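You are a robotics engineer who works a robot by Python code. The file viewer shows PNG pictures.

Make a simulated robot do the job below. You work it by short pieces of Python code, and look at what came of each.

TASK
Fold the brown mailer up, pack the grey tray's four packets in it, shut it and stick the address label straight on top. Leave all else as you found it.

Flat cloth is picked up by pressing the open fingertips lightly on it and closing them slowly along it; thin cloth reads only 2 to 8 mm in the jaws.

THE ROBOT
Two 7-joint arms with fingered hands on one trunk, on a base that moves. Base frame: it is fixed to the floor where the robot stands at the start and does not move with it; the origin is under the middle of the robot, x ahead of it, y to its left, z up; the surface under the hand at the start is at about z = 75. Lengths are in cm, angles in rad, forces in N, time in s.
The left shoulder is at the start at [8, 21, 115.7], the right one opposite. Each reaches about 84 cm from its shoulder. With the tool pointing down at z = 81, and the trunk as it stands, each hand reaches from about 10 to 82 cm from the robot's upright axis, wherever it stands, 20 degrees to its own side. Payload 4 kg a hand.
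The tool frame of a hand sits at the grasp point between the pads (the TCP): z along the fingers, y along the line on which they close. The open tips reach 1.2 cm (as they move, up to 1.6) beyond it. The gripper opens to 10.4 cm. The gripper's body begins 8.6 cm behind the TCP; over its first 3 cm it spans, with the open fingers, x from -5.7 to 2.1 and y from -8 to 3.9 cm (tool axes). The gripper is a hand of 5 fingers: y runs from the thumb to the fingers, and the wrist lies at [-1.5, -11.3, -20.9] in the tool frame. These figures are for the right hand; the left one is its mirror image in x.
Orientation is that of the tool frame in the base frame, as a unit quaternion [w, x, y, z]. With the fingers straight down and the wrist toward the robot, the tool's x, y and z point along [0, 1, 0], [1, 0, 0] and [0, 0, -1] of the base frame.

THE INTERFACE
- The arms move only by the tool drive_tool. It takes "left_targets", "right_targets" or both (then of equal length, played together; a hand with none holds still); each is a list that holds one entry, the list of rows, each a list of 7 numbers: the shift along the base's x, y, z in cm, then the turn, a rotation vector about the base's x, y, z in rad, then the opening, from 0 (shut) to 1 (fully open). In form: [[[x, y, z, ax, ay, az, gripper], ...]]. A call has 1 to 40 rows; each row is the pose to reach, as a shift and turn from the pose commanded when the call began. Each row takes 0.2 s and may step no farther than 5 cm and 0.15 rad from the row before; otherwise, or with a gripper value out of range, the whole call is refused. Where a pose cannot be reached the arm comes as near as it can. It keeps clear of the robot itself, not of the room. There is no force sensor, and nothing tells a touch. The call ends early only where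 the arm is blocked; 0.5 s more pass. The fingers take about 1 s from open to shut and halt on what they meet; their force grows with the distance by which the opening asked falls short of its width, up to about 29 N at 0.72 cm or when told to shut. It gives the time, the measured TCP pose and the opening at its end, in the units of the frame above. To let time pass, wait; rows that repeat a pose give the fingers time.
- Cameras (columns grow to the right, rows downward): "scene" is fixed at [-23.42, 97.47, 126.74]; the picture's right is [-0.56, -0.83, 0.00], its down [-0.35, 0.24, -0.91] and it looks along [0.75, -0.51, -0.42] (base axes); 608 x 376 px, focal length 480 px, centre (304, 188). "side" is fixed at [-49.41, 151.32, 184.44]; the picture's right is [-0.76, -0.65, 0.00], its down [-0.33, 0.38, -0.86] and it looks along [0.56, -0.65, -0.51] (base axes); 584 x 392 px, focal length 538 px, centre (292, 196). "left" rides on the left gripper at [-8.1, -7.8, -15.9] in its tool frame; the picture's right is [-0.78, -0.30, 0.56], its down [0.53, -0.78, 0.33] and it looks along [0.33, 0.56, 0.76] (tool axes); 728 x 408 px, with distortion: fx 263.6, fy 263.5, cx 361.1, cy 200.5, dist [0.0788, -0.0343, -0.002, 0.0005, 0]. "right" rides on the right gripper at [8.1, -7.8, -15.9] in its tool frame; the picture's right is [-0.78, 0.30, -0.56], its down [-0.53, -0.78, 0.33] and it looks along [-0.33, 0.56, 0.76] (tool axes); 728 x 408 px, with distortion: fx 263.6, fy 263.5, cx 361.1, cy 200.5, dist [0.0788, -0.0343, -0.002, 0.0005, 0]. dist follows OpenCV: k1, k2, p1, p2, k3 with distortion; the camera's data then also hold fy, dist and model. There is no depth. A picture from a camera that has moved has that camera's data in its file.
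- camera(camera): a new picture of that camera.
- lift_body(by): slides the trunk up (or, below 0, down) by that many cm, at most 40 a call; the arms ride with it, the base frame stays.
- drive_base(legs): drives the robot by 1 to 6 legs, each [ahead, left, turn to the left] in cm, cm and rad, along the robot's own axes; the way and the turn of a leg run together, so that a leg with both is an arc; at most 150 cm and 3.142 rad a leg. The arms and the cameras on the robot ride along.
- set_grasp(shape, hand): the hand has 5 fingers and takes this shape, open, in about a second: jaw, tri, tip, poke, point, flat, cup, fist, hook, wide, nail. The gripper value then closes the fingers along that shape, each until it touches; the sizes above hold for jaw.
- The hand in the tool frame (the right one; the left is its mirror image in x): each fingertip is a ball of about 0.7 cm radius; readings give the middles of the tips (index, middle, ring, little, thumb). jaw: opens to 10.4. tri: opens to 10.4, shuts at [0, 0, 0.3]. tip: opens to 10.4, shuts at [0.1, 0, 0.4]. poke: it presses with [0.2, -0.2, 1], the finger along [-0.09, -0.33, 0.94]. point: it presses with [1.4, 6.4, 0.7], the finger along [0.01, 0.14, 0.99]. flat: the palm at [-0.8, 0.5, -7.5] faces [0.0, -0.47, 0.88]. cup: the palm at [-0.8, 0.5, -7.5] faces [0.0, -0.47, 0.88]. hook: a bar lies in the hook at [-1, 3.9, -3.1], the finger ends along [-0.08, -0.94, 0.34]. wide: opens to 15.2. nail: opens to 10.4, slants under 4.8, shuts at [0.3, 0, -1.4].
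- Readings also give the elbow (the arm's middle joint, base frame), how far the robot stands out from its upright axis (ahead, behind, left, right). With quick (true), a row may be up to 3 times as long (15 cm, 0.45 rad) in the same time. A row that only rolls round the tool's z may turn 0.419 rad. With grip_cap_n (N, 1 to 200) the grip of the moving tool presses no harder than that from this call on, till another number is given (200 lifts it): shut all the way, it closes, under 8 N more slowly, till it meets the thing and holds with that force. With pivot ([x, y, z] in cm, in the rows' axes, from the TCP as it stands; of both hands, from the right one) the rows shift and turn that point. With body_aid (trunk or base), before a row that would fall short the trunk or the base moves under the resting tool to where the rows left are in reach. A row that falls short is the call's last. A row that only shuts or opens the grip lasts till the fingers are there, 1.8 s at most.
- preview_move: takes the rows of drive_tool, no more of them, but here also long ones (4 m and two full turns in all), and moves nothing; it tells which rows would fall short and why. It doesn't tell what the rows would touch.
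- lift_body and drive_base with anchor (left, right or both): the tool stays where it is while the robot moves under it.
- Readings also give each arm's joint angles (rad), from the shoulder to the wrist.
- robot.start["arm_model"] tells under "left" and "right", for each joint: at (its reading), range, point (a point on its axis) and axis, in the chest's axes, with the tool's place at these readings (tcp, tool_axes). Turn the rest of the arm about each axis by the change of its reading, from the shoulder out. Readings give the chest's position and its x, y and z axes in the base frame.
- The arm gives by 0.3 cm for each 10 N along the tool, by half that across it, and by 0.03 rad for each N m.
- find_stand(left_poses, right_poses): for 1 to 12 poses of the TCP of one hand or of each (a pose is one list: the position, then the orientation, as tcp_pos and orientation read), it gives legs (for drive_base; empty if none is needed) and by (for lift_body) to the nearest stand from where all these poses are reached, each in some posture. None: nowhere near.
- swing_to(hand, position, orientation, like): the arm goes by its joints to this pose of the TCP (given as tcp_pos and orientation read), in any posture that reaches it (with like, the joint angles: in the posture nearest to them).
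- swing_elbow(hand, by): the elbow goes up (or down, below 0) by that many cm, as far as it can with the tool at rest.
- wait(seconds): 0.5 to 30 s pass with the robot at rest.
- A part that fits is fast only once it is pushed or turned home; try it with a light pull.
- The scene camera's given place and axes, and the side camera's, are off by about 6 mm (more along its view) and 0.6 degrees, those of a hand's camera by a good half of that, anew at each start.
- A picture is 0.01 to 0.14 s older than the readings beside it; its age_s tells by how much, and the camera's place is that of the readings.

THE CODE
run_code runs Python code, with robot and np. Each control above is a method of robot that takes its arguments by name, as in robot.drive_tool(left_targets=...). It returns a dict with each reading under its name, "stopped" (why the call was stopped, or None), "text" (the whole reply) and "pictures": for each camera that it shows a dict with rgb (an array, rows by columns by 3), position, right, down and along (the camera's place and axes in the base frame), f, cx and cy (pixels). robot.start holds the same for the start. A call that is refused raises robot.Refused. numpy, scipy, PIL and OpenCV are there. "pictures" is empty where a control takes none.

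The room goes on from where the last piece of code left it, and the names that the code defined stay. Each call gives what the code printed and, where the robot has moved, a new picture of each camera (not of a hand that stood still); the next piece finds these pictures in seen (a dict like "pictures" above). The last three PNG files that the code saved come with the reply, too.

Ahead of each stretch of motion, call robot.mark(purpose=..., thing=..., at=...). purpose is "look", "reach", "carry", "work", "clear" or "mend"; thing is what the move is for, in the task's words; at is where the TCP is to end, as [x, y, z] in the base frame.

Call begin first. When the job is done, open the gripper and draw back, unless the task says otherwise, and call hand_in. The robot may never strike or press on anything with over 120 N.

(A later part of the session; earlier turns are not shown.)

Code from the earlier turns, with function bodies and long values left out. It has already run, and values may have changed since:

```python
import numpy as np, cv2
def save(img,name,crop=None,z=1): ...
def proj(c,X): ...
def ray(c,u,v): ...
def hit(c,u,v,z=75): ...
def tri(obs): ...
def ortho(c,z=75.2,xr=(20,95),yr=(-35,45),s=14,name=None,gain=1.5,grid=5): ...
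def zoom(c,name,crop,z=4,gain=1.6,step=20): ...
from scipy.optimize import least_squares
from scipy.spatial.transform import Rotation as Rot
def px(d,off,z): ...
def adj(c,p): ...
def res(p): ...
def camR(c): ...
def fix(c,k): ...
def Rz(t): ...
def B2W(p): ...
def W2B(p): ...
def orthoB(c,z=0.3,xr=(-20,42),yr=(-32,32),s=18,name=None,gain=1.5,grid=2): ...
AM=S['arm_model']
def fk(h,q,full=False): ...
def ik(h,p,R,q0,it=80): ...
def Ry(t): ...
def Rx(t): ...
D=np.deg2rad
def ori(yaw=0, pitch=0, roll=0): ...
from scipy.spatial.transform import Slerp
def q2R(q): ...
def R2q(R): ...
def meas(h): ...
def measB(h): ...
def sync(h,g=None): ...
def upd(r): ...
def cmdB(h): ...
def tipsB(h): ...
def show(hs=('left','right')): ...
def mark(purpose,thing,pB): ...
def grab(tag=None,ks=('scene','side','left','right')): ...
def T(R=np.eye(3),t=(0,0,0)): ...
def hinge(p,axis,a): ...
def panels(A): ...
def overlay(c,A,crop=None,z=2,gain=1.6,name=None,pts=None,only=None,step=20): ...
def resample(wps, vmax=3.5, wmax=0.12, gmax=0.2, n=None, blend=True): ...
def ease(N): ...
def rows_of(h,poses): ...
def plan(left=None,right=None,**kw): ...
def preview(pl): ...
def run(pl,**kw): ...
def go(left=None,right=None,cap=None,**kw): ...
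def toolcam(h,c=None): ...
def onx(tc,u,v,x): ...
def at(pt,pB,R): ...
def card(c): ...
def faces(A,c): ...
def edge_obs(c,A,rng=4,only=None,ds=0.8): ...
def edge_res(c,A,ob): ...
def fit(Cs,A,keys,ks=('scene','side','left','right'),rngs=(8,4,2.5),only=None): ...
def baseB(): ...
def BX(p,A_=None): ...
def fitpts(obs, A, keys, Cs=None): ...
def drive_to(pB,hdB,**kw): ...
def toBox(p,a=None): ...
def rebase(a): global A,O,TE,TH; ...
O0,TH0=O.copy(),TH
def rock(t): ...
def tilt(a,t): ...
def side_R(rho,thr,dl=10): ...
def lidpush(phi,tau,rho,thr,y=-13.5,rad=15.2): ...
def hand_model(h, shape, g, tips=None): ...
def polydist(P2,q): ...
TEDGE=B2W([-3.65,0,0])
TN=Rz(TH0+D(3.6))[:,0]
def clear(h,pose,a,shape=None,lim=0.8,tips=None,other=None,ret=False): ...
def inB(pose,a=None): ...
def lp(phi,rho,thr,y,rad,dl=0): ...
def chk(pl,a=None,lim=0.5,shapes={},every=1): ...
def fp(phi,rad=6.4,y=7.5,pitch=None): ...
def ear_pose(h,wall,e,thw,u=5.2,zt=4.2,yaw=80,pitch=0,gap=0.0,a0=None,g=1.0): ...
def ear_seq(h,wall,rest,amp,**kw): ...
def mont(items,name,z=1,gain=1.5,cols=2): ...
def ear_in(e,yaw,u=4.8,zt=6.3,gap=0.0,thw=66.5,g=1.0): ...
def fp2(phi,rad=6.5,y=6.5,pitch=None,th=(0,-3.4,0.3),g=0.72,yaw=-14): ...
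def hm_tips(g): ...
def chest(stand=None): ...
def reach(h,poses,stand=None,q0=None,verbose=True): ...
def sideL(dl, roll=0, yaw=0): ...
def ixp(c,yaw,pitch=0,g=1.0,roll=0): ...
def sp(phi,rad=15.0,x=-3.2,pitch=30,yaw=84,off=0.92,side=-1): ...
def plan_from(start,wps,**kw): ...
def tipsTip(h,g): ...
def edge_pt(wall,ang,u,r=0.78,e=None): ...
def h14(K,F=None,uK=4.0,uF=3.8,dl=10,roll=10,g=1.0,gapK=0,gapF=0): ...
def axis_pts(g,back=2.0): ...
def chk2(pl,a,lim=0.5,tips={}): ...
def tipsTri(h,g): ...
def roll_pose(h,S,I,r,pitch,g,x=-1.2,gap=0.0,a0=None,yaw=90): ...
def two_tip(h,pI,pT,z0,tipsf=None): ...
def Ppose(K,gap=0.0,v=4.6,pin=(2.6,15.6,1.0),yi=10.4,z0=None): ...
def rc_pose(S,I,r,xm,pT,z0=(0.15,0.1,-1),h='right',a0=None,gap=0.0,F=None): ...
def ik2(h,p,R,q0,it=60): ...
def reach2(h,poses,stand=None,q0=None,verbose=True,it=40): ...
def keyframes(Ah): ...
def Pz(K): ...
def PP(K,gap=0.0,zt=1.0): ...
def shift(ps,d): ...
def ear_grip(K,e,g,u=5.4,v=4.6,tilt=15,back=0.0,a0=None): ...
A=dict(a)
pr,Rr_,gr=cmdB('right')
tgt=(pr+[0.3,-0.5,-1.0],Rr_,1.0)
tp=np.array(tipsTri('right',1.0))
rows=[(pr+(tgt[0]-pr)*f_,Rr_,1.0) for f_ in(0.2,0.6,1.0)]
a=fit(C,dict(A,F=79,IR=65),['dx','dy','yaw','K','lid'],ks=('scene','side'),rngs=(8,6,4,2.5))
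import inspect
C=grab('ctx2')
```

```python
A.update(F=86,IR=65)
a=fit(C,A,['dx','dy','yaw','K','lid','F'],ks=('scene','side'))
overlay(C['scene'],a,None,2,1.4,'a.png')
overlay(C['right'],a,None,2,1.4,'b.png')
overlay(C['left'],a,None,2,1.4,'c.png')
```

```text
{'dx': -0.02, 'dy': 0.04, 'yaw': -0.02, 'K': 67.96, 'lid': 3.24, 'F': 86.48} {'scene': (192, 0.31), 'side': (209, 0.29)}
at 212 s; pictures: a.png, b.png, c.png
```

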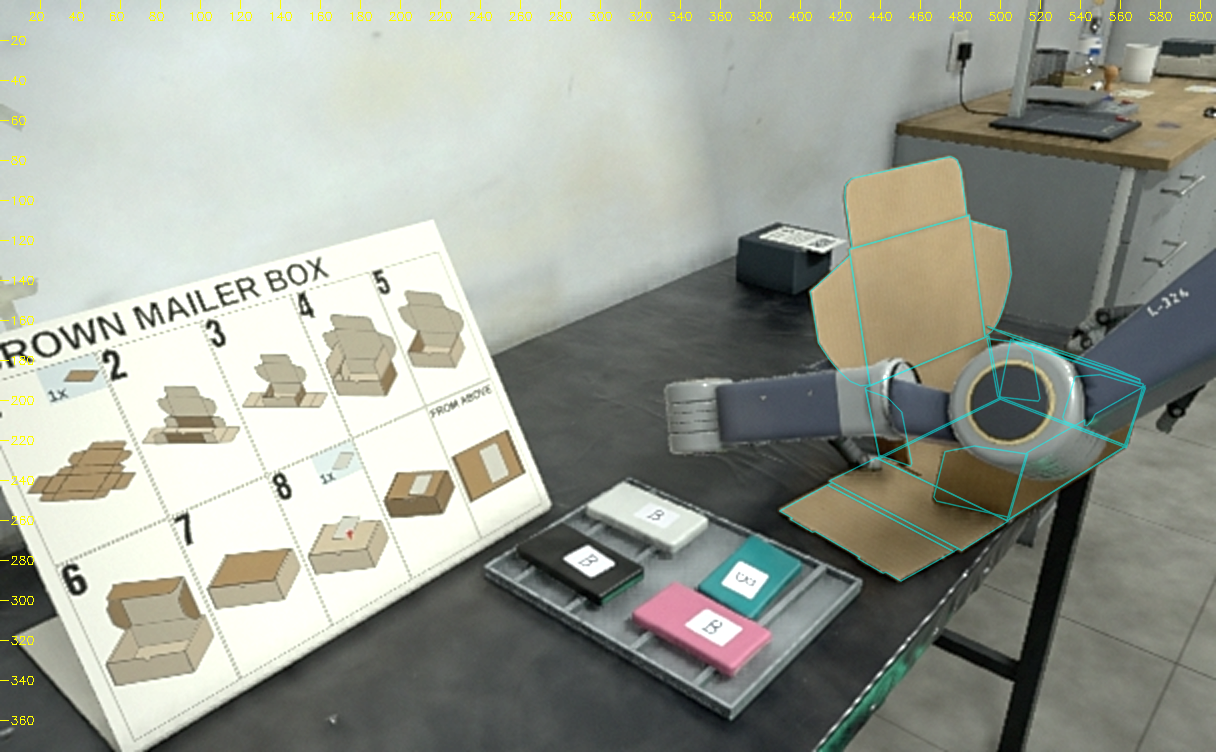

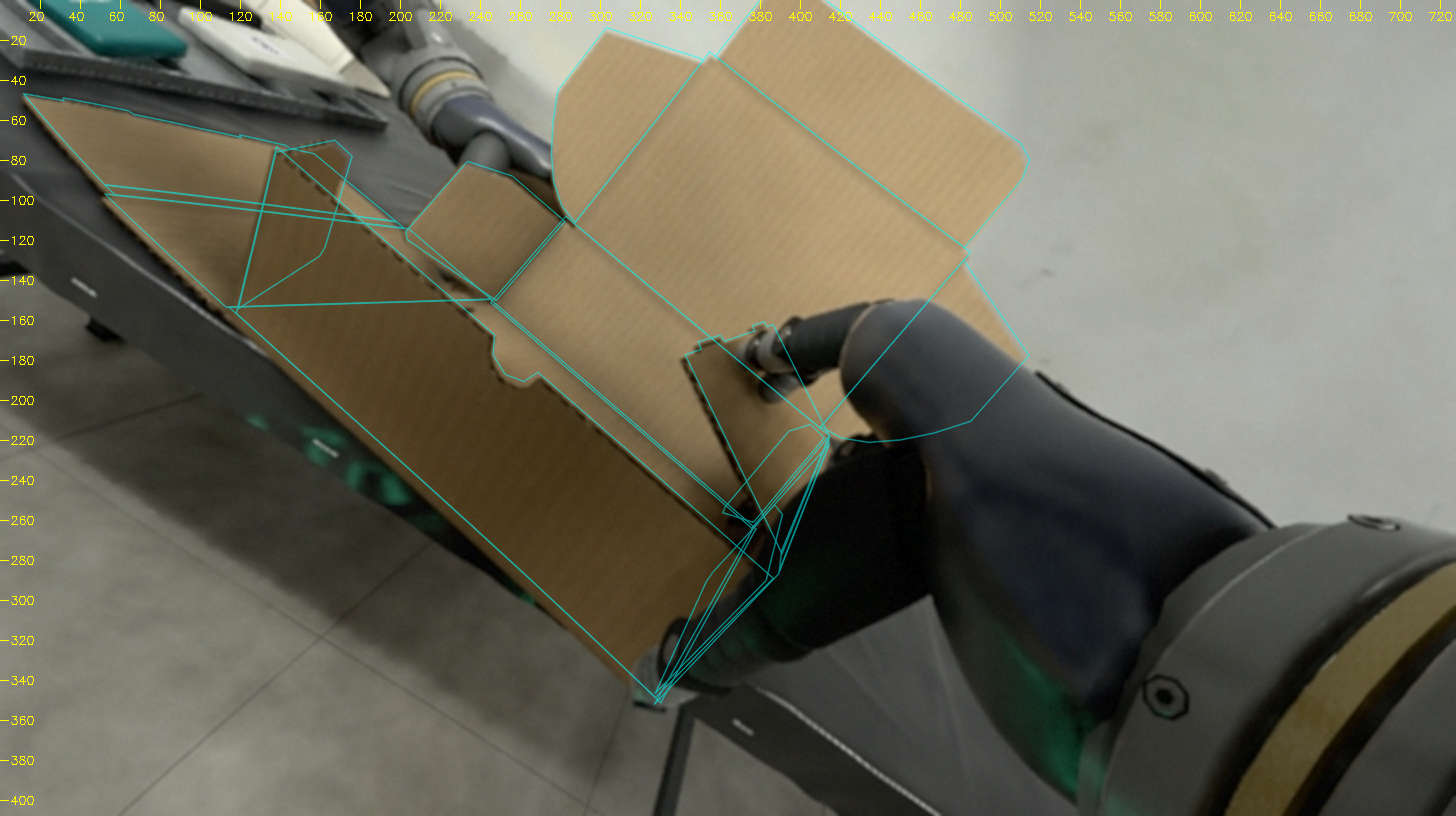

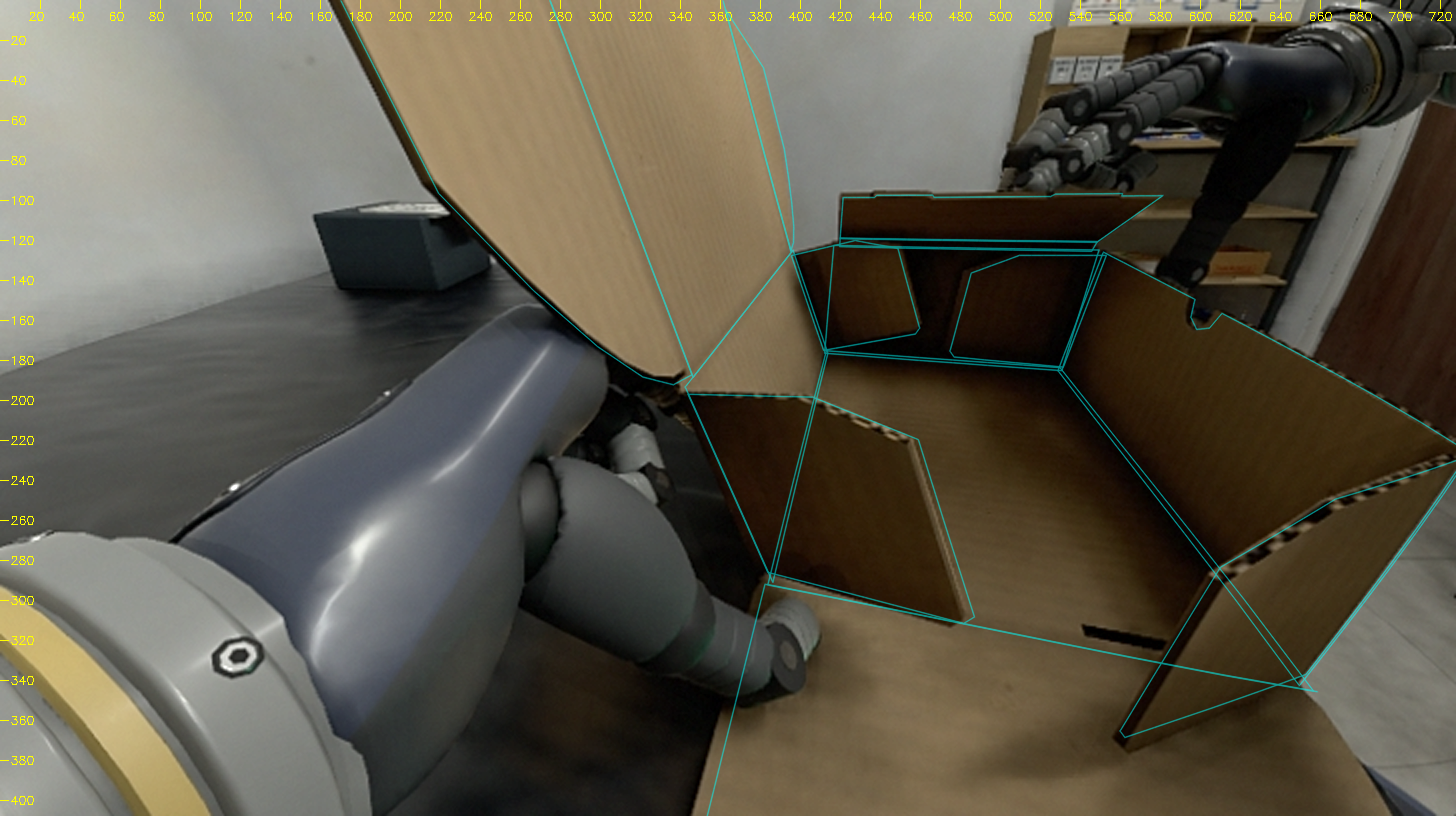

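```python
a=fit(C,a,['F','K','eFL','eKL','eKR','eFR','SR','IR','lid'],ks=('scene','side','left','right'))
A.update({k:float(a[k]) for k in ['F','K','eFL','eKL','eKR','eFR','SR','IR','lid']})
p0,R0,g0=cmdB('left'); print(np.round(p0,2),np.round(R0.T,2),g0)
for K_,e_,tl in[(58,64,28),(58,64,35),(64,64,28),(64,64,35),(75,75,28),(87,85,28),(87,85,20),(87,100,28)]:
    for bk,g in((4.5,0.4),(0,0.3),(0,0.0)):
        ps,a_=ear_grip(K_,e_,g,tilt=tl,back=bk)
        print(K_,e_,tl,bk,np.round(ps[0],1),clear('left',ps,a_,lim=1.0,tips=tipsTip('left',g)))
    reach2('left',[ps])
```

```text
{'F': 85.76, 'K': 68.48, 'eFL': 57.65, 'eKL': 63.73, 'eKR': 87.32, 'eFR': 125.43, 'SR': 90.76, 'IR': 62.8, 'lid': 1.86} {'scene': (195, 0.33), 'side': (211, 0.39), 'left': (82, 0.72), 'right': (161, 1.12)}
[ 9.18 11.1   2.3 ] [[ 0.78  0.14 -0.61]
 [ 0.5  -0.73  0.46]
 [-0.39 -0.66 -0.64]] 0.6894307745114545
58 64 28 4.5 [ 6.6 15.3 11.4] 
58 64 28 0 [ 6.1 14.3  7. ] 
58 64 28 0 [ 6.1 14.3  7. ] thT-eKL:-0.2 ixT-eKL:-0.1 thM-eKL:0.1 thP-eKL:0.3 ixM-eKL:0.5
l [ 6.1 14.3  7. ] err 0.00 q [ 0.83  1.16 -1.42  0.93  2.01 -1.68 -1.79] margin 0.33@6 elbow [-15.  35.  28.]
58 64 35 4.5 [ 6.  15.5 11.4] 
58 64 35 0 [ 6.  14.4  7. ] 
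58 64 35 0 [ 6.  14.4  7. ] thT-eKL:-0.2 ixT-eKL:-0.1 thM-eKL:0.1 thP-eKL:0.3 ixM-eKL:0.5
l [ 6.  14.4  7. ] err 0.00 q [ 0.93  1.11 -1.39  1.06  1.96 -1.61 -1.82] margin 0.40@6 elbow [-18.  36.  26.]
64 64 28 4.5 [ 5.4 15.3 11.2] 
64 64 28 0 [ 5.4 14.3  6.8] 
64 64 28 0 [ 5.4 14.3  6.8] thT-eKL:-0.2 ixT-eKL:-0.1 thM-eKL:0.1 thP-eKL:0.3 ixM-eKL:0.5
l [ 5.4 14.3  6.8] err 0.00 q [ 0.93  1.13 -1.43  1.09  1.95 -1.6  -1.8 ] margin 0.41@6 elbow [-17.  37.  27.]
64 64 35 4.5 [ 4.8 15.5 11.1] 
64 64 35 0 [ 5.3 14.4  6.8] 
64 64 35 0 [ 5.3 14.4  6.8] thT-eKL:-0.2 ixT-eKL:-0.1 thM-eKL:0.1 thP-eKL:0.3 ixM-eKL:0.5
l [ 5.3 14.4  6.8] err 0.00 q [ 1.02  1.07 -1.4   1.19  1.9  -1.54 -1.85] margin 0.47@6 elbow [-20.  37.  25.]
75 75 28 4.5 [ 2.8 13.9 10.7] 
75 75 28 0 [ 3.8 13.3  6.3] 
75 75 28 0 [ 3.8 13.3  6.3] ixT-eKL:-0.2 thT-eKL:-0.1 thM-eKL:0.1 thP-eKL:0.4 ixM-eKL:0.5
l [ 3.8 13.3  6.3] err 0.00 q [ 1.16  0.97 -1.42  1.49  1.66 -1.39 -1.6 ] margin 0.61@6 elbow [-24.  38.  23.]
87 85 28 4.5 [ 0.5 12.6  9.5] 
87 85 28 0 [ 2.4 12.4  5.4] 
87 85 28 0 [ 2.4 12.4  5.4] ixT-eKL:-0.2 thT-eKL:-0.1 thM-eKL:0.1 thP-eKL:0.3 ixM-eKL:0.5
l [ 2.4 12.4  5.4] err 0.00 q [ 1.34  0.5  -1.24  1.79  1.14 -1.48 -1.6 ] margin 0.53@6 elbow [-31.  29.  13.]
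87 85 20 4.5 [ 1.1 12.5  9.7] 
87 85 20 0 [ 2.5 12.4  5.4] 
87 85 20 0 [ 2.5 12.4  5.4] ixT-eKL:-0.2 thT-eKL:-0.1 thM-eKL:0.1 thP-eKL:0.4 ixM-eKL:0.5
l [ 2.5 12.4  5.4] err 0.00 q [ 1.28  0.77 -1.4   1.7   1.35 -1.37 -1.42] margin 0.59@1 elbow [-28.  35.  18.]
87 100 28 4.5 [ 0.6 10.6  9.5] 
87 100 28 0 [ 2.5 10.9  5.4] 
87 100 28 0 [ 2.5 10.9  5.4] thT-eKL:-0.1 ixT-eKL:-0.1 thM-eKL:0.1 thP-eKL:0.3 ixM-eKL:0.5
l [ 2.5 10.9  5.4] err 0.00 q [ 1.12  0.19 -0.92  1.92  0.75 -1.53 -1.47] margin 0.48@6 elbow [-33.  20.  10.]
at 212 s; pictures: none, as the robot has not moved
```

```python
A.update(eKR=108,eFR=95,lid=3.2,K=68.2,IR=64,SR=90.3)
zoom(C['left'],'a.png',(380,80,620,210),5,4.0)
overlay(C['left'],A,(380,80,620,210),5,4.0,'b.png')
overlay(C['right'],A,(320,140,440,300),6,2.2,'c.png')
```

```text
at 212 s; pictures: a.png, b.png, c.png
```

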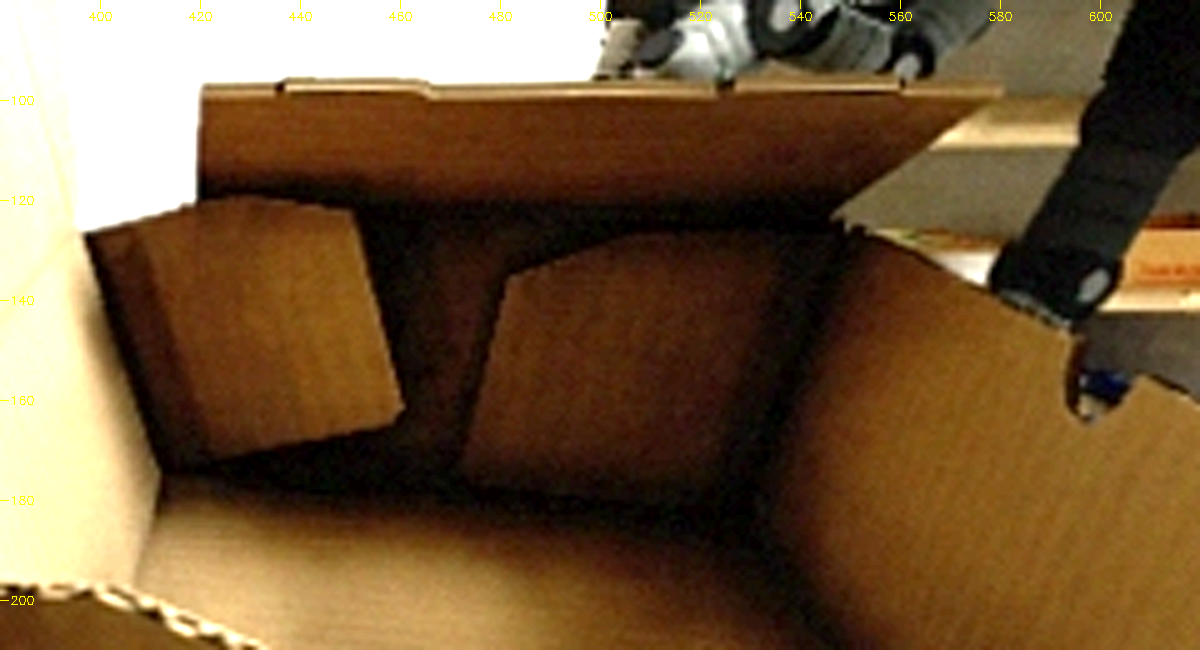

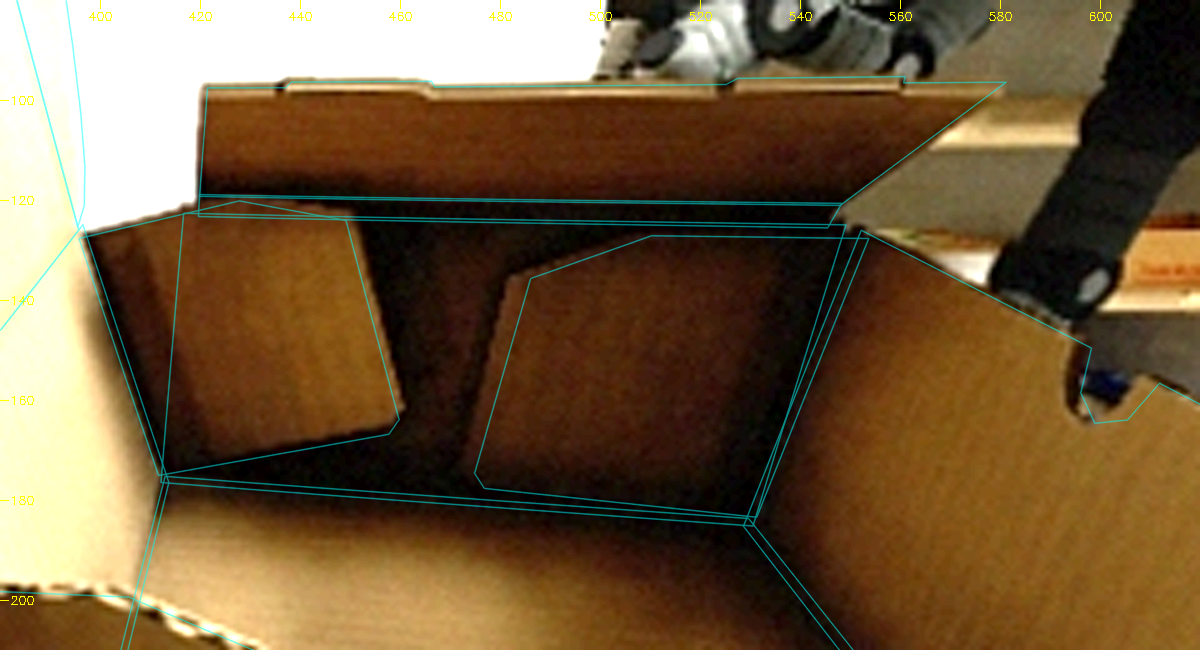

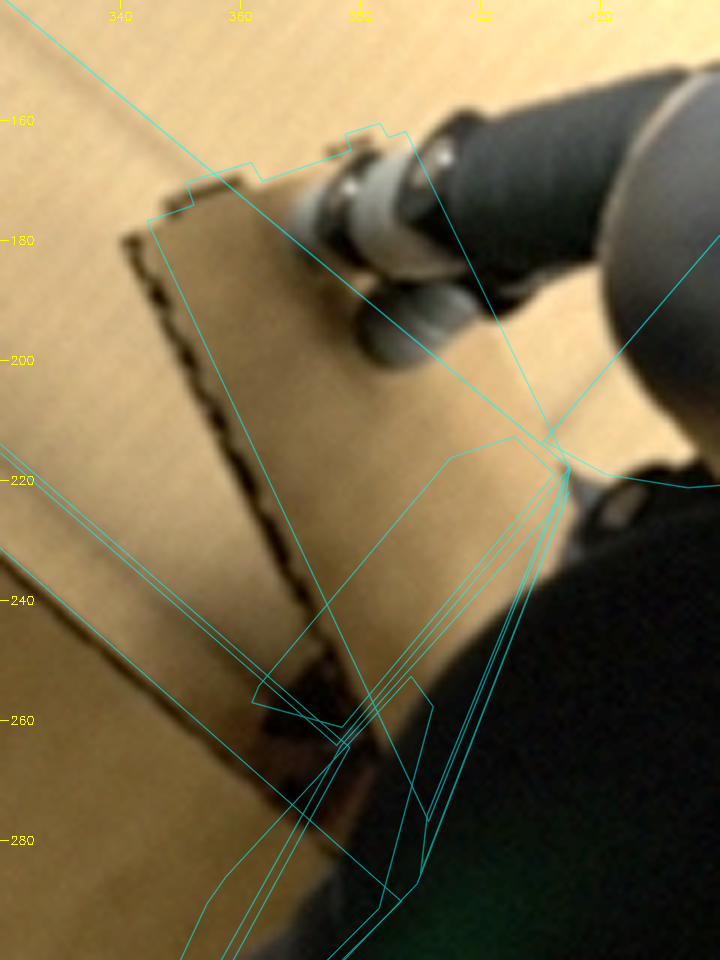

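```python
A.update(eKR=108,eFR=97)
def pan_pre(a,skip=()):
    out=[]
    for pn,(pp,M) in panels(a).items():
        if pn in skip: continue
        Mi=np.linalg.inv(M); out.append((pn,Mi,(pp@Mi[:3,:3].T+Mi[:3,3])[:,:2]))
    return out
def dists(X,pre,table=True):
    d=[]
    for pn,Mi,P2 in pre:
        q=X@Mi[:3,:3].T+Mi[:3,3]
        d.append(np.hypot(polydist(P2,q[:,:2]),np.maximum(np.abs(q[:,2]-0.15)-0.15,0)))
    if table:
        e=np.maximum(-(B2W(X)-TEDGE)@TN,0); d.append(np.where(e>0,np.hypot(e,np.maximum(X[:,2],0)),X[:,2]))
    return np.min(d,0)
TF={'tip':tipsTip,'tri':tipsTri}
def hm(h,shape,g):
    return hand_model(h,shape,g,TF[shape](h,g) if shape in TF else None)
def optpath(h,wps,As,shape,mg=0.9,N=14,wr=12.0,obst=None,skip=(),it=25,wc=6.0):
    f_,Tt=resample(wps,blend=False); S=np.linspace(0,1,N+1); ps=[f_(s) for s in S]
    pre=sum([pan_pre(a,skip) for a in As],[])
    HM=[hm(h,shape,p[2]) for p in ps]; r=HM[0][2]; Cc=np.array([m[1] for m in HM])
    P0=np.array([p[0] for p in ps]); R0=Rot.from_matrix(np.array([p[1] for p in ps]))
    def D_(X):
        d=dists(X,pre)
        if obst is not None: d=np.minimum(d,(np.linalg.norm(X[:,None]-obst[0][None],axis=-1)-obst[1][None]).min(1))
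        return d
    def build(x):
        x=np.vstack([np.zeros(6),x.reshape(-1,6),np.zeros(6)])
        return P0+x[:,:3],Rot.from_rotvec(x[:,3:]/wr)*R0
    Xe=[P0[i]+Cc[i]@R0[i].as_matrix().T for i in(0,-1)]; de=[D_(X)-r for X in Xe]
    ii=np.arange(1,2*N)/2
    need=np.minimum(mg,np.minimum(de[0][None]+0.35*ii[:,None],de[1][None]+0.35*(N-ii)[:,None]))
    def res(x):
        P,R=build(x); X=P[:,None]+np.einsum('nij,nkj->nki',R.as_matrix(),Cc)
        X2=np.empty((2*N+1,)+X.shape[1:]); X2[::2]=X; X2[1::2]=(X[1:]+X[:-1])/2; X2=X2[1:-1]
        d=D_(X2.reshape(-1,3)).reshape(len(X2),-1)-r
        V=np.c_[np.diff(P,axis=0),(R[1:]*R[:-1].inv()).as_rotvec()*wr]
        return np.r_[0.5*V.ravel(),1.5*np.diff(V,axis=0).ravel(),wc*np.maximum(need-d,0).ravel()]
    n=(N-1)*6; K_=len(r); from scipy.sparse import lil_matrix
    Sp=lil_matrix((N*6+(N-1)*6+(2*N-1)*K_,n))
    for k in range(1,N):
        c=slice((k-1)*6,k*6)
        Sp[(k-1)*6:(k+1)*6,c]=1; Sp[N*6+max(k-2,0)*6:N*6+min(k+1,N-1)*6,c]=1
        o=N*6+(N-1)*6; Sp[o+(2*k-2)*K_:o+(2*k+1)*K_,c]=1
    s=least_squares(res,np.zeros(n),jac_sparsity=Sp,max_nfev=it,diff_step=None)
    P,R=build(s.x); v=s.fun[N*6+(N-1)*6:].max()/wc
    print('path len %.1f, worst shortfall %.2f'%(np.linalg.norm(np.diff(P,axis=0),axis=1).sum(),v))
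    return [(P[i],R[i].as_matrix(),ps[i][2]) for i in range(1,N+1)]
import time
p0,R0,g0=cmdB('left')
pre_,_=ear_grip(62,64,0.4,tilt=32,back=4.5)
w1=(p0-R0[:,2]*4+[0.4,0,0],R0,0.62)
Rm=Slerp([0,1],Rot.from_matrix([R0,pre_[1]]))(0.4).as_matrix()
w2=(np.array([11,19.5,7.5]),Rm,0.45); w3=(np.array([7,19,11]),pre_[1],0.4)
t=time.time()
wp=optpath('left',[cmdB('left'),w1,w2,w3,pre_],[dict(A,K=58),dict(A,K=66)],'tip'); print(time.time()-t)
for w in wp: print(np.round(w[0],1),np.round(w[1][:,2],2),round(w[2],2),'|',clear('left',w,dict(A,K=58),lim=1,tips=tipsTip('left',w[2])),'|',clear('left',w,dict(A,K=66),lim=1,tips=tipsTip('left',w[2])))
_=reach2('left',wp[::2]+wp[-1:])
```

```text
path len 20.8, worst shortfall 0.14
35.76068568229675
[10.5 13.3  2.6] [-0.44 -0.65 -0.62] 0.64 | thT-table:-0.1 thT-SL:-0.0 ixP-flL:0.0 palm-flL:0.0 thM-table:0.5 thM-SL:0.7 ixM-flL:0.9 | thT-table:-0.1 thT-SL:-0.0 thM-table:0.5 thM-SL:0.7
[11.1 15.4  2.7] [-0.46 -0.64 -0.62] 0.6 | thT-table:0.2 thM-table:0.8 ixP-flL:0.8 thT-SL:0.8 | thT-table:0.2 thM-table:0.8 thT-SL:0.8
[11.3 17.3  3. ] [-0.45 -0.62 -0.64] 0.56 | thT-table:0.4 | thT-table:0.4
[11.1 18.8  3.3] [-0.43 -0.61 -0.67] 0.52 | thT-table:0.8 ixP-flL:0.9 ixM-flL:0.9 | thT-table:0.8
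[10.6 19.8  4. ] [-0.4  -0.58 -0.71] 0.49 |  | 
[10.  20.3  4.9] [-0.36 -0.55 -0.75] 0.45 |  | 
[ 9.4 20.5  5.9] [-0.31 -0.51 -0.8 ] 0.44 |  | 
[ 8.8 20.4  6.9] [-0.26 -0.48 -0.84] 0.43 |  | 
[ 8.1 20.1  7.8] [-0.21 -0.44 -0.88] 0.43 |  | 
[ 7.5 19.5  8.6] [-0.16 -0.4  -0.9 ] 0.42 |  | ltP-flL:0.9 ltM-flL:0.9
[ 7.  18.7  9.4] [-0.11 -0.35 -0.93] 0.41 |  | 
[ 6.5 17.7 10.1] [-0.07 -0.31 -0.95] 0.4 |  | 
[ 6.  16.6 10.7] [-0.02 -0.27 -0.96] 0.4 |  | 
[ 5.5 15.4 11.3] [ 0.02 -0.23 -0.97] 0.4 |  | 
l [10.5 13.3  2.6] err 8.69 q [ 0.41  1.16 -0.47  0.05  1.6  -1.83 -1.59] margin 0.02@4 elbow [-9. 25. 26.]
l [11.3 17.3  3. ] err 19.52 q [ 0.37  1.35 -0.49  0.05  1.52 -1.91 -1.83] margin 0.02@4 elbow [-6. 24. 31.]
l [10.6 19.8  4. ] err 17.60 q [ 0.41  1.36 -0.51  0.05  1.47 -1.94 -1.95] margin 0.02@4 elbow [-7. 26. 32.]
l [ 9.4 20.5  5.9] err 3.68 q [ 0.54  1.2  -0.53  0.05  1.47 -1.97 -1.88] margin 0.02@4 elbow [-10.  28.  27.]
l [ 8.1 20.1  7.8] err 0.00 q [ 0.8   1.11 -1.16  0.53  2.02 -1.86 -1.75] margin 0.15@6 elbow [-15.  34.  26.]
l [ 7.  18.7  9.4] err 0.00 q [ 0.92  1.15 -1.32  0.83  2.09 -1.74 -1.77] margin 0.26@6 elbow [-17.  37.  27.]
l [ 6.  16.6 10.7] err 0.00 q [ 0.97  1.19 -1.39  1.06  2.06 -1.66 -1.77] margin 0.35@6 elbow [-18.  38.  28.]
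l [ 5.5 15.4 11.3] err 0.00 q [ 0.98  1.21 -1.41  1.16  2.04 -1.62 -1.77] margin 0.39@6 elbow [-18.  38.  29.]
at 212 s; pictures: none, as the robot has not moved
```

```python
def wristB(h,p,R): return p+R@np.array([1.5 if h=='left' else -1.5,-11.3,-20.9])
def shoulderB(h,stand=None):
    cp,Rc=chest(stand); return W2B(cp+Rc@np.array(AM[h]['point'][1]))
print(np.linalg.norm(wristB('left',p0,R0)-shoulderB('left')),np.linalg.norm(wristB('left',*pre_[:2])-shoulderB('left')))
def optpath(h,wps,As,shape,mg=0.9,N=12,wr=12.0,obst=None,skip=(),it=20,wc=6.0,Lmax=None,stand=None,slope=0.35):
    f_,Tt=resample(wps,blend=False); S=np.linspace(0,1,N+1); ps=[f_(s) for s in S]
    HM=[hm(h,shape,p[2]) for p in ps]; r=HM[0][2]; Cc=np.array([m[1] for m in HM])
    P0=np.array([p[0] for p in ps]); R0=Rot.from_matrix(np.array([p[1] for p in ps]))
    X0=(P0[:,None]+np.einsum('nij,nkj->nki',R0.as_matrix(),Cc)).reshape(-1,3)
    pre=[q for q in sum([pan_pre(a,skip) for a in As],[]) if (dists(X0,[q],False)-np.tile(r,N+1)).min()<5]
    sh=shoulderB(h,stand); wv=np.array([1.5 if h=='left' else -1.5,-11.3,-20.9])
    def D_(X):
        d=dists(X,pre)
        if obst is not None: d=np.minimum(d,(np.linalg.norm(X[:,None]-obst[0][None],axis=-1)-obst[1][None]).min(1))
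        return d
    def build(x):
        x=np.vstack([np.zeros(6),x.reshape(-1,6),np.zeros(6)])
        return P0+x[:,:3],Rot.from_rotvec(x[:,3:]/wr)*R0
    Xe=[P0[i]+Cc[i]@R0[i].as_matrix().T for i in(0,-1)]; de=[D_(X)-r for X in Xe]
    ii=np.arange(1,2*N)/2
    need=np.minimum(mg,np.minimum(de[0][None]+slope*ii[:,None],de[1][None]+slope*(N-ii)[:,None]))
    def res(x):
        P,R=build(x); X=P[:,None]+np.einsum('nij,nkj->nki',R.as_matrix(),Cc)
        X2=np.empty((2*N+1,)+X.shape[1:]); X2[::2]=X; X2[1::2]=(X[1:]+X[:-1])/2; X2=X2[1:-1]
        d=D_(X2.reshape(-1,3)).reshape(len(X2),-1)-r
        V=np.c_[np.diff(P,axis=0),(R[1:]*R[:-1].inv()).as_rotvec()*wr]
        L=np.linalg.norm(P+R.apply(wv)-sh,axis=1)[1:-1]
        return np.r_[0.5*V.ravel(),1.5*np.diff(V,axis=0).ravel(),wc*np.maximum(need-d,0).ravel(),wc*np.maximum(L-(Lmax or 99),0)]
    n=(N-1)*6; K_=len(r); from scipy.sparse import lil_matrix
    o=N*6+(N-1)*6; o2=o+(2*N-1)*K_; Sp=lil_matrix((o2+N-1,n))
    for k in range(1,N):
        c=slice((k-1)*6,k*6)
        Sp[(k-1)*6:(k+1)*6,c]=1; Sp[N*6+max(k-2,0)*6:N*6+min(k+1,N-1)*6,c]=1
        Sp[o+(2*k-2)*K_:o+(2*k+1)*K_,c]=1; Sp[o2+k-1,c]=1
    s=least_squares(res,np.zeros(n),jac_sparsity=Sp,max_nfev=it)
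    P,R=build(s.x); v=s.fun[o:].max()/wc
    print('path len %.1f, worst shortfall %.2f'%(np.linalg.norm(np.diff(P,axis=0),axis=1).sum(),v))
    return [(P[i],R[i].as_matrix(),ps[i][2]) for i in range(1,N+1)]
Lm=np.linalg.norm(wristB('left',p0,R0)-shoulderB('left'))-0.2
t=time.time()
wp=optpath('left',[cmdB('left')]+wp,[dict(A,K=60),dict(A,K=67)],'tip',Lmax=Lm,it=30); print(time.time()-t)
for w in wp: print(np.round(w[0],1),np.round(w[1][:,2],2),round(w[2],2),'|',clear('left',w,dict(A,K=58),lim=0.8,tips=tipsTip('left',w[2])),'|',clear('left',w,dict(A,K=66),lim=0.8,tips=tipsTip('left',w[2])))
_=reach2('left',wp)
```

```text
58.52434135501169 48.031486371191946
path len 19.1, worst shortfall 0.07
12.145957231521606
[ 9.8 13.2  2.5] [-0.38 -0.64 -0.67] 0.63 | ixP-flL:-1.0 palm-flL:-0.6 thT-SL:-0.3 thT-table:-0.0 ixM-flL:0.3 ixP-lid:0.3 ixM-lid:0.3 | thT-SL:-0.3 thT-table:-0.0 thM-SL:0.3 palm-flL:0.4 ixP-flL:0.5 thM-table:0.6
[10.2 15.2  2.5] [-0.36 -0.61 -0.7 ] 0.57 | ixP-flL:-0.2 thT-SL:0.0 thT-table:0.3 ixM-flL:0.5 palm-flL:0.7 thM-SL:0.8 | thT-SL:0.0 thT-table:0.3 thM-SL:0.8
[10.2 17.   2.6] [-0.34 -0.59 -0.73] 0.51 | thT-SL:0.3 ixP-flL:0.5 thT-table:0.5 ixM-flL:0.6 thT-rL:0.7 | thT-SL:0.3 thT-table:0.5 thT-rL:0.7
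[10.  18.4  3.1] [-0.32 -0.57 -0.76] 0.47 |  | 
[ 9.5 19.3  3.9] [-0.29 -0.54 -0.79] 0.45 |  | 
[ 8.9 19.7  5. ] [-0.25 -0.5  -0.83] 0.44 |  | 
[ 8.2 19.8  6.2] [-0.21 -0.47 -0.86] 0.43 |  | 
[ 7.6 19.5  7.5] [-0.16 -0.43 -0.89] 0.42 |  | 
[ 7.  18.9  8.7] [-0.12 -0.39 -0.91] 0.42 |  | 
[ 6.4 18.   9.7] [-0.08 -0.34 -0.94] 0.41 |  | 
[ 5.9 16.7 10.5] [-0.03 -0.28 -0.96] 0.4 |  | 
[ 5.5 15.4 11.3] [ 0.02 -0.23 -0.97] 0.4 |  | 
l [ 9.8 13.2  2.5] err 0.00 q [ 0.63  0.92 -0.75  0.36  1.81 -1.7  -1.3 ] margin 0.30@6 elbow [-15.  28.  20.]
l [10.2 15.2  2.5] err 0.00 q [ 0.66  0.94 -0.79  0.36  1.81 -1.69 -1.3 ] margin 0.31@6 elbow [-15.  29.  21.]
l [10.2 17.   2.6] err 0.00 q [ 0.69  0.96 -0.82  0.36  1.81 -1.7  -1.32] margin 0.31@6 elbow [-15.  30.  22.]
l [10.  18.4  3.1] err 0.00 q [ 0.73  0.98 -0.87  0.39  1.83 -1.7  -1.36] margin 0.30@6 elbow [-16.  31.  22.]
l [ 9.5 19.3  3.9] err 0.00 q [ 0.79  0.99 -0.96  0.47  1.89 -1.71 -1.41] margin 0.30@6 elbow [-16.  32.  22.]
l [ 8.9 19.7  5. ] err 0.00 q [ 0.85  1.   -1.06  0.56  1.94 -1.7  -1.46] margin 0.30@6 elbow [-17.  34.  23.]
l [ 8.2 19.8  6.2] err 0.00 q [ 0.91  1.02 -1.14  0.67  1.99 -1.7  -1.51] margin 0.31@6 elbow [-18.  35.  23.]
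l [ 7.6 19.5  7.5] err 0.00 q [ 0.95  1.05 -1.21  0.77  2.02 -1.69 -1.57] margin 0.32@6 elbow [-19.  36.  24.]
l [ 7.  18.9  8.7] err 0.00 q [ 0.98  1.08 -1.27  0.88  2.05 -1.68 -1.62] margin 0.33@6 elbow [-19.  37.  25.]
l [ 6.4 18.   9.7] err 0.00 q [ 1.    1.12 -1.33  0.97  2.06 -1.66 -1.68] margin 0.34@6 elbow [-19.  38.  26.]
l [ 5.9 16.7 10.5] err 0.00 q [ 0.99  1.16 -1.38  1.06  2.05 -1.64 -1.72] margin 0.37@6 elbow [-19.  38.  28.]
l [ 5.5 15.4 11.3] err 0.00 q [ 0.98  1.21 -1.41  1.16  2.04 -1.62 -1.77] margin 0.39@6 elbow [-18.  38.  29.]
at 212 s; pictures: none, as the robot has not moved
```

```python
for sg in(1,-1):
    R1=R0@Rz(D(12*sg)); w1=(np.array([9.75,12.4,2.95]),R1,0.64)
    tp=w1[0]+np.array(tipsTip('left',0.64))@R1.T
    print(sg,np.round(tp[[0,4]],1).tolist(),np.linalg.norm(wristB('left',*w1[:2])-shoulderB('left')),clear('left',w1,dict(A,K=64),lim=0.8,tips=tipsTip('left',0.64)))
```

```text
1 [[10.9, 9.2, 5.1], [8.3, 15.2, 0.4]] 61.288649810977155 ixP-flL:-0.8 palm-flL:-0.7 ixP-lid:-0.4 ixM-lid:-0.4 ixM-flL:-0.3 ixM-K:-0.3 thT-table:-0.3
-1 [[12.2, 9.4, 4.0], [7.0, 15.0, 1.5]] 56.757825850646434 palm-flL:0.1 thT-SL:0.5 ixP-flL:0.5 thT-table:0.8
at 212 s; pictures: none, as the robot has not moved
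```

```python
R1=R0@Rz(D(-12)); w1=(np.array([10.05,12.5,2.85]),R1,0.64)
wp2=optpath('left',[w1]+wp[2:],[dict(A,K=59),dict(A,K=66)],'tip',Lmax=Lm,it=30,N=11,slope=0.5)
pl=plan(left=[w1]+wp2,vmax=2.2,wmax=0.1)
chk2(pl,dict(A,K=62),0.6,{'left':tipsTip})
r=preview(pl)
```

```text
path len 17.4, worst shortfall 0.05
0  L[9.4, 11.4, 2.4] palm-flL:-0.8 thT-SL:-0.6 ixP-flL:-0.5 thT-table:-0.3 thM-SL:0.1 ixP-lid:0.2 thM-table:0.4
1  L[9.8, 12.2, 2.7] palm-flL:-0.3 thT-SL:-0.0 ixP-flL:0.1 thT-table:0.3 thM-SL:0.6
2  L[10.2, 13.4, 2.9] palm-flL:0.4 thT-SL:0.5 ixP-flL:0.6
every row is in reach
left fingertips at the last pose, as now bent (base frame): [[32.1, 21.6, 86.6], [34.2, 26.8, 90.7], [35.7, 26.8, 91.6], [36.8, 26.8, 92.4], [33.9, 30.2, 85.0]]
at 212 s; pictures: scene, side
```

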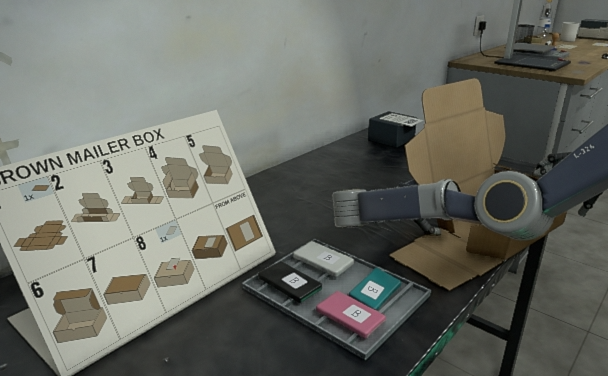

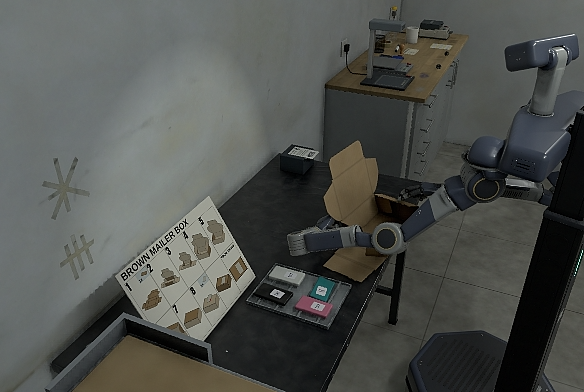

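```python
def toB0(p): return Rz(-TH0)@(B2W(p)-O0)
def fromB0(p): return W2B(O0+Rz(TH0)@np.array(p,float))
for ps in pl['left']: print(np.round(toB0(wristB('left',ps[0],ps[1])),1),end=' ')
def triB(u1,u2,k1='scene',k2='side',Cs=None):
    Cs=Cs or C; o=[];d=[]
    for k,u in((k1,u1),(k2,u2)):
        c=Cs[k]; v=ray(c,*u) if len(inspect.signature(ray).parameters)>=3 else ray(c,u); 
        if isinstance(v,tuple): v=v[1]
        o.append(np.array(c['position'],float)); d.append(v/np.linalg.norm(v))
    M=sum(np.eye(3)-np.outer(x,x) for x in d); b=sum((np.eye(3)-np.outer(x,x))@p for x,p in zip(d,o))
    return W2B(np.linalg.solve(M,b))
print()
for u1,u2 in[((216,110),(210,196)),((275,255),(255,275))]:
    p=triB(u1,u2); print(np.round(p,1),np.round(toB0(p),1))
print([np.round(wristB('left',ps[0],ps[1]),1).tolist() for ps in pl['left']])
```

```text
[-8.2 33.2  9.9] [-8.6 33.9 10.8] [-8.5 35.  11.6] [-8.1 36.6 12.3] [-8.  38.4 13.2] [-8.1 39.6 14.2] [-8.2 40.1 15.4] [-8.4 40.2 16.6] [-8.5 39.9 17.9] [-8.6 39.3 19.3] [-8.8 38.5 20.7] [-8.9 37.5 22.2] [-9.1 36.4 23.6] [-9.2 35.  24.9] [-9.5 33.6 26.3] [-9.8 32.  27.6] [-10.3  30.4  28.8] [-10.5  29.5  29.4] 
[35.2 49.  26.9] [16.1 45.5 26.9]
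[22.5 44.8 -0.5] [ 3.  42.9 -0.5]
[[12.6, 33.8, 9.9], [12.2, 34.4, 10.8], [12.1, 35.5, 11.6], [12.3, 37.2, 12.3], [12.2, 38.9, 13.2], [11.9, 40.1, 14.2], [11.7, 40.6, 15.4], [11.6, 40.7, 16.6], [11.5, 40.3, 17.9], [11.4, 39.8, 19.3], [11.4, 39.0, 20.7], [11.4, 38.0, 22.2], [11.4, 36.8, 23.6], [11.3, 35.5, 24.9], [11.3, 34.0, 26.3], [11.1, 32.4, 27.6], [10.9, 30.7, 28.8], [10.8, 29.9, 29.4]]
at 212 s; pictures: none, as the robot has not moved
```

```python
mark('reach','the mailer\'s back-left ear, to stand the back wall upright',pl['left'][-1][0])
run(pl); show()
C=grab('ear_pre')
a=fit(C,dict(A,K=62),['dx','dy','yaw','K','lid'],ks=('scene','side'))
a=fit(C,a,['eKL'],ks=('scene','side','left','right'),only=['eKL'])
overlay(C['scene'],a,(380,60,608,310),4,1.4,'a.png')
overlay(C['right'],a,None,2,1.4,'b.png')
overlay(C['left'],a,None,2,1.4,'c.png')
```

```text
left tip tcpB [ 5.45 15.31 11.12] err [-0.01 -0.1  -0.13] rot err [ 0.003  0.003 -0.006] w 4.29
   tips tool [[-0.03, 2.75, 0.41], [0.9, -0.3, -4.66], [2.53, -0.75, -5.43], [3.58, -0.83, -6.17], [-0.01, -2.91, 0.28]]
   tips B [[4.36, 12.76, 11.28], [6.31, 16.31, 15.69], [7.98, 16.27, 16.52], [8.96, 16.12, 17.34], [6.59, 17.86, 10.25]]
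   q [0.909, 1.002, -1.044, 1.173, 1.709, -1.827, -1.691] elbowB [-18.2  34.5  22.9]
right tri tcpB [-6.63 -8.53  8.44] err [-0.15  0.28  0.02] rot err [ 0.007 -0.005  0.003] w 9.6
   tips tool [[0.79, 5.22, 0.45], [-0.79, 5.9, 0.48], [-2.46, -0.69, -5.5], [-3.67, -0.83, -6.18], [-0.01, -6.0, 0.16]]
   tips B [[-2.76, -5.98, 11.01], [-1.55, -7.17, 11.26], [-8.72, -12.56, 12.46], [-8.63, -13.89, 12.86], [-11.14, -10.45, 4.98]]
   q [-0.716, -0.48, 0.07, 2.168, -0.202, -0.464, 0.316] elbowB [-49.5 -35.9  14. ]
base [-43.   -5.1] -0.078 chest z 114.6 t 216.4
{'dx': -0.17, 'dy': -0.04, 'yaw': -0.83, 'K': 68.5, 'lid': 2.84} {'scene': (168, 0.32), 'side': (208, 0.27)}
{'eKL': 64.0} {'scene': (10, 0.68), 'side': (10, 0.72), 'left': (9, 1.92), 'right': (13, 0.76)}
at 217 s; pictures: scene, left, side, a.png, b.png, c.png
```

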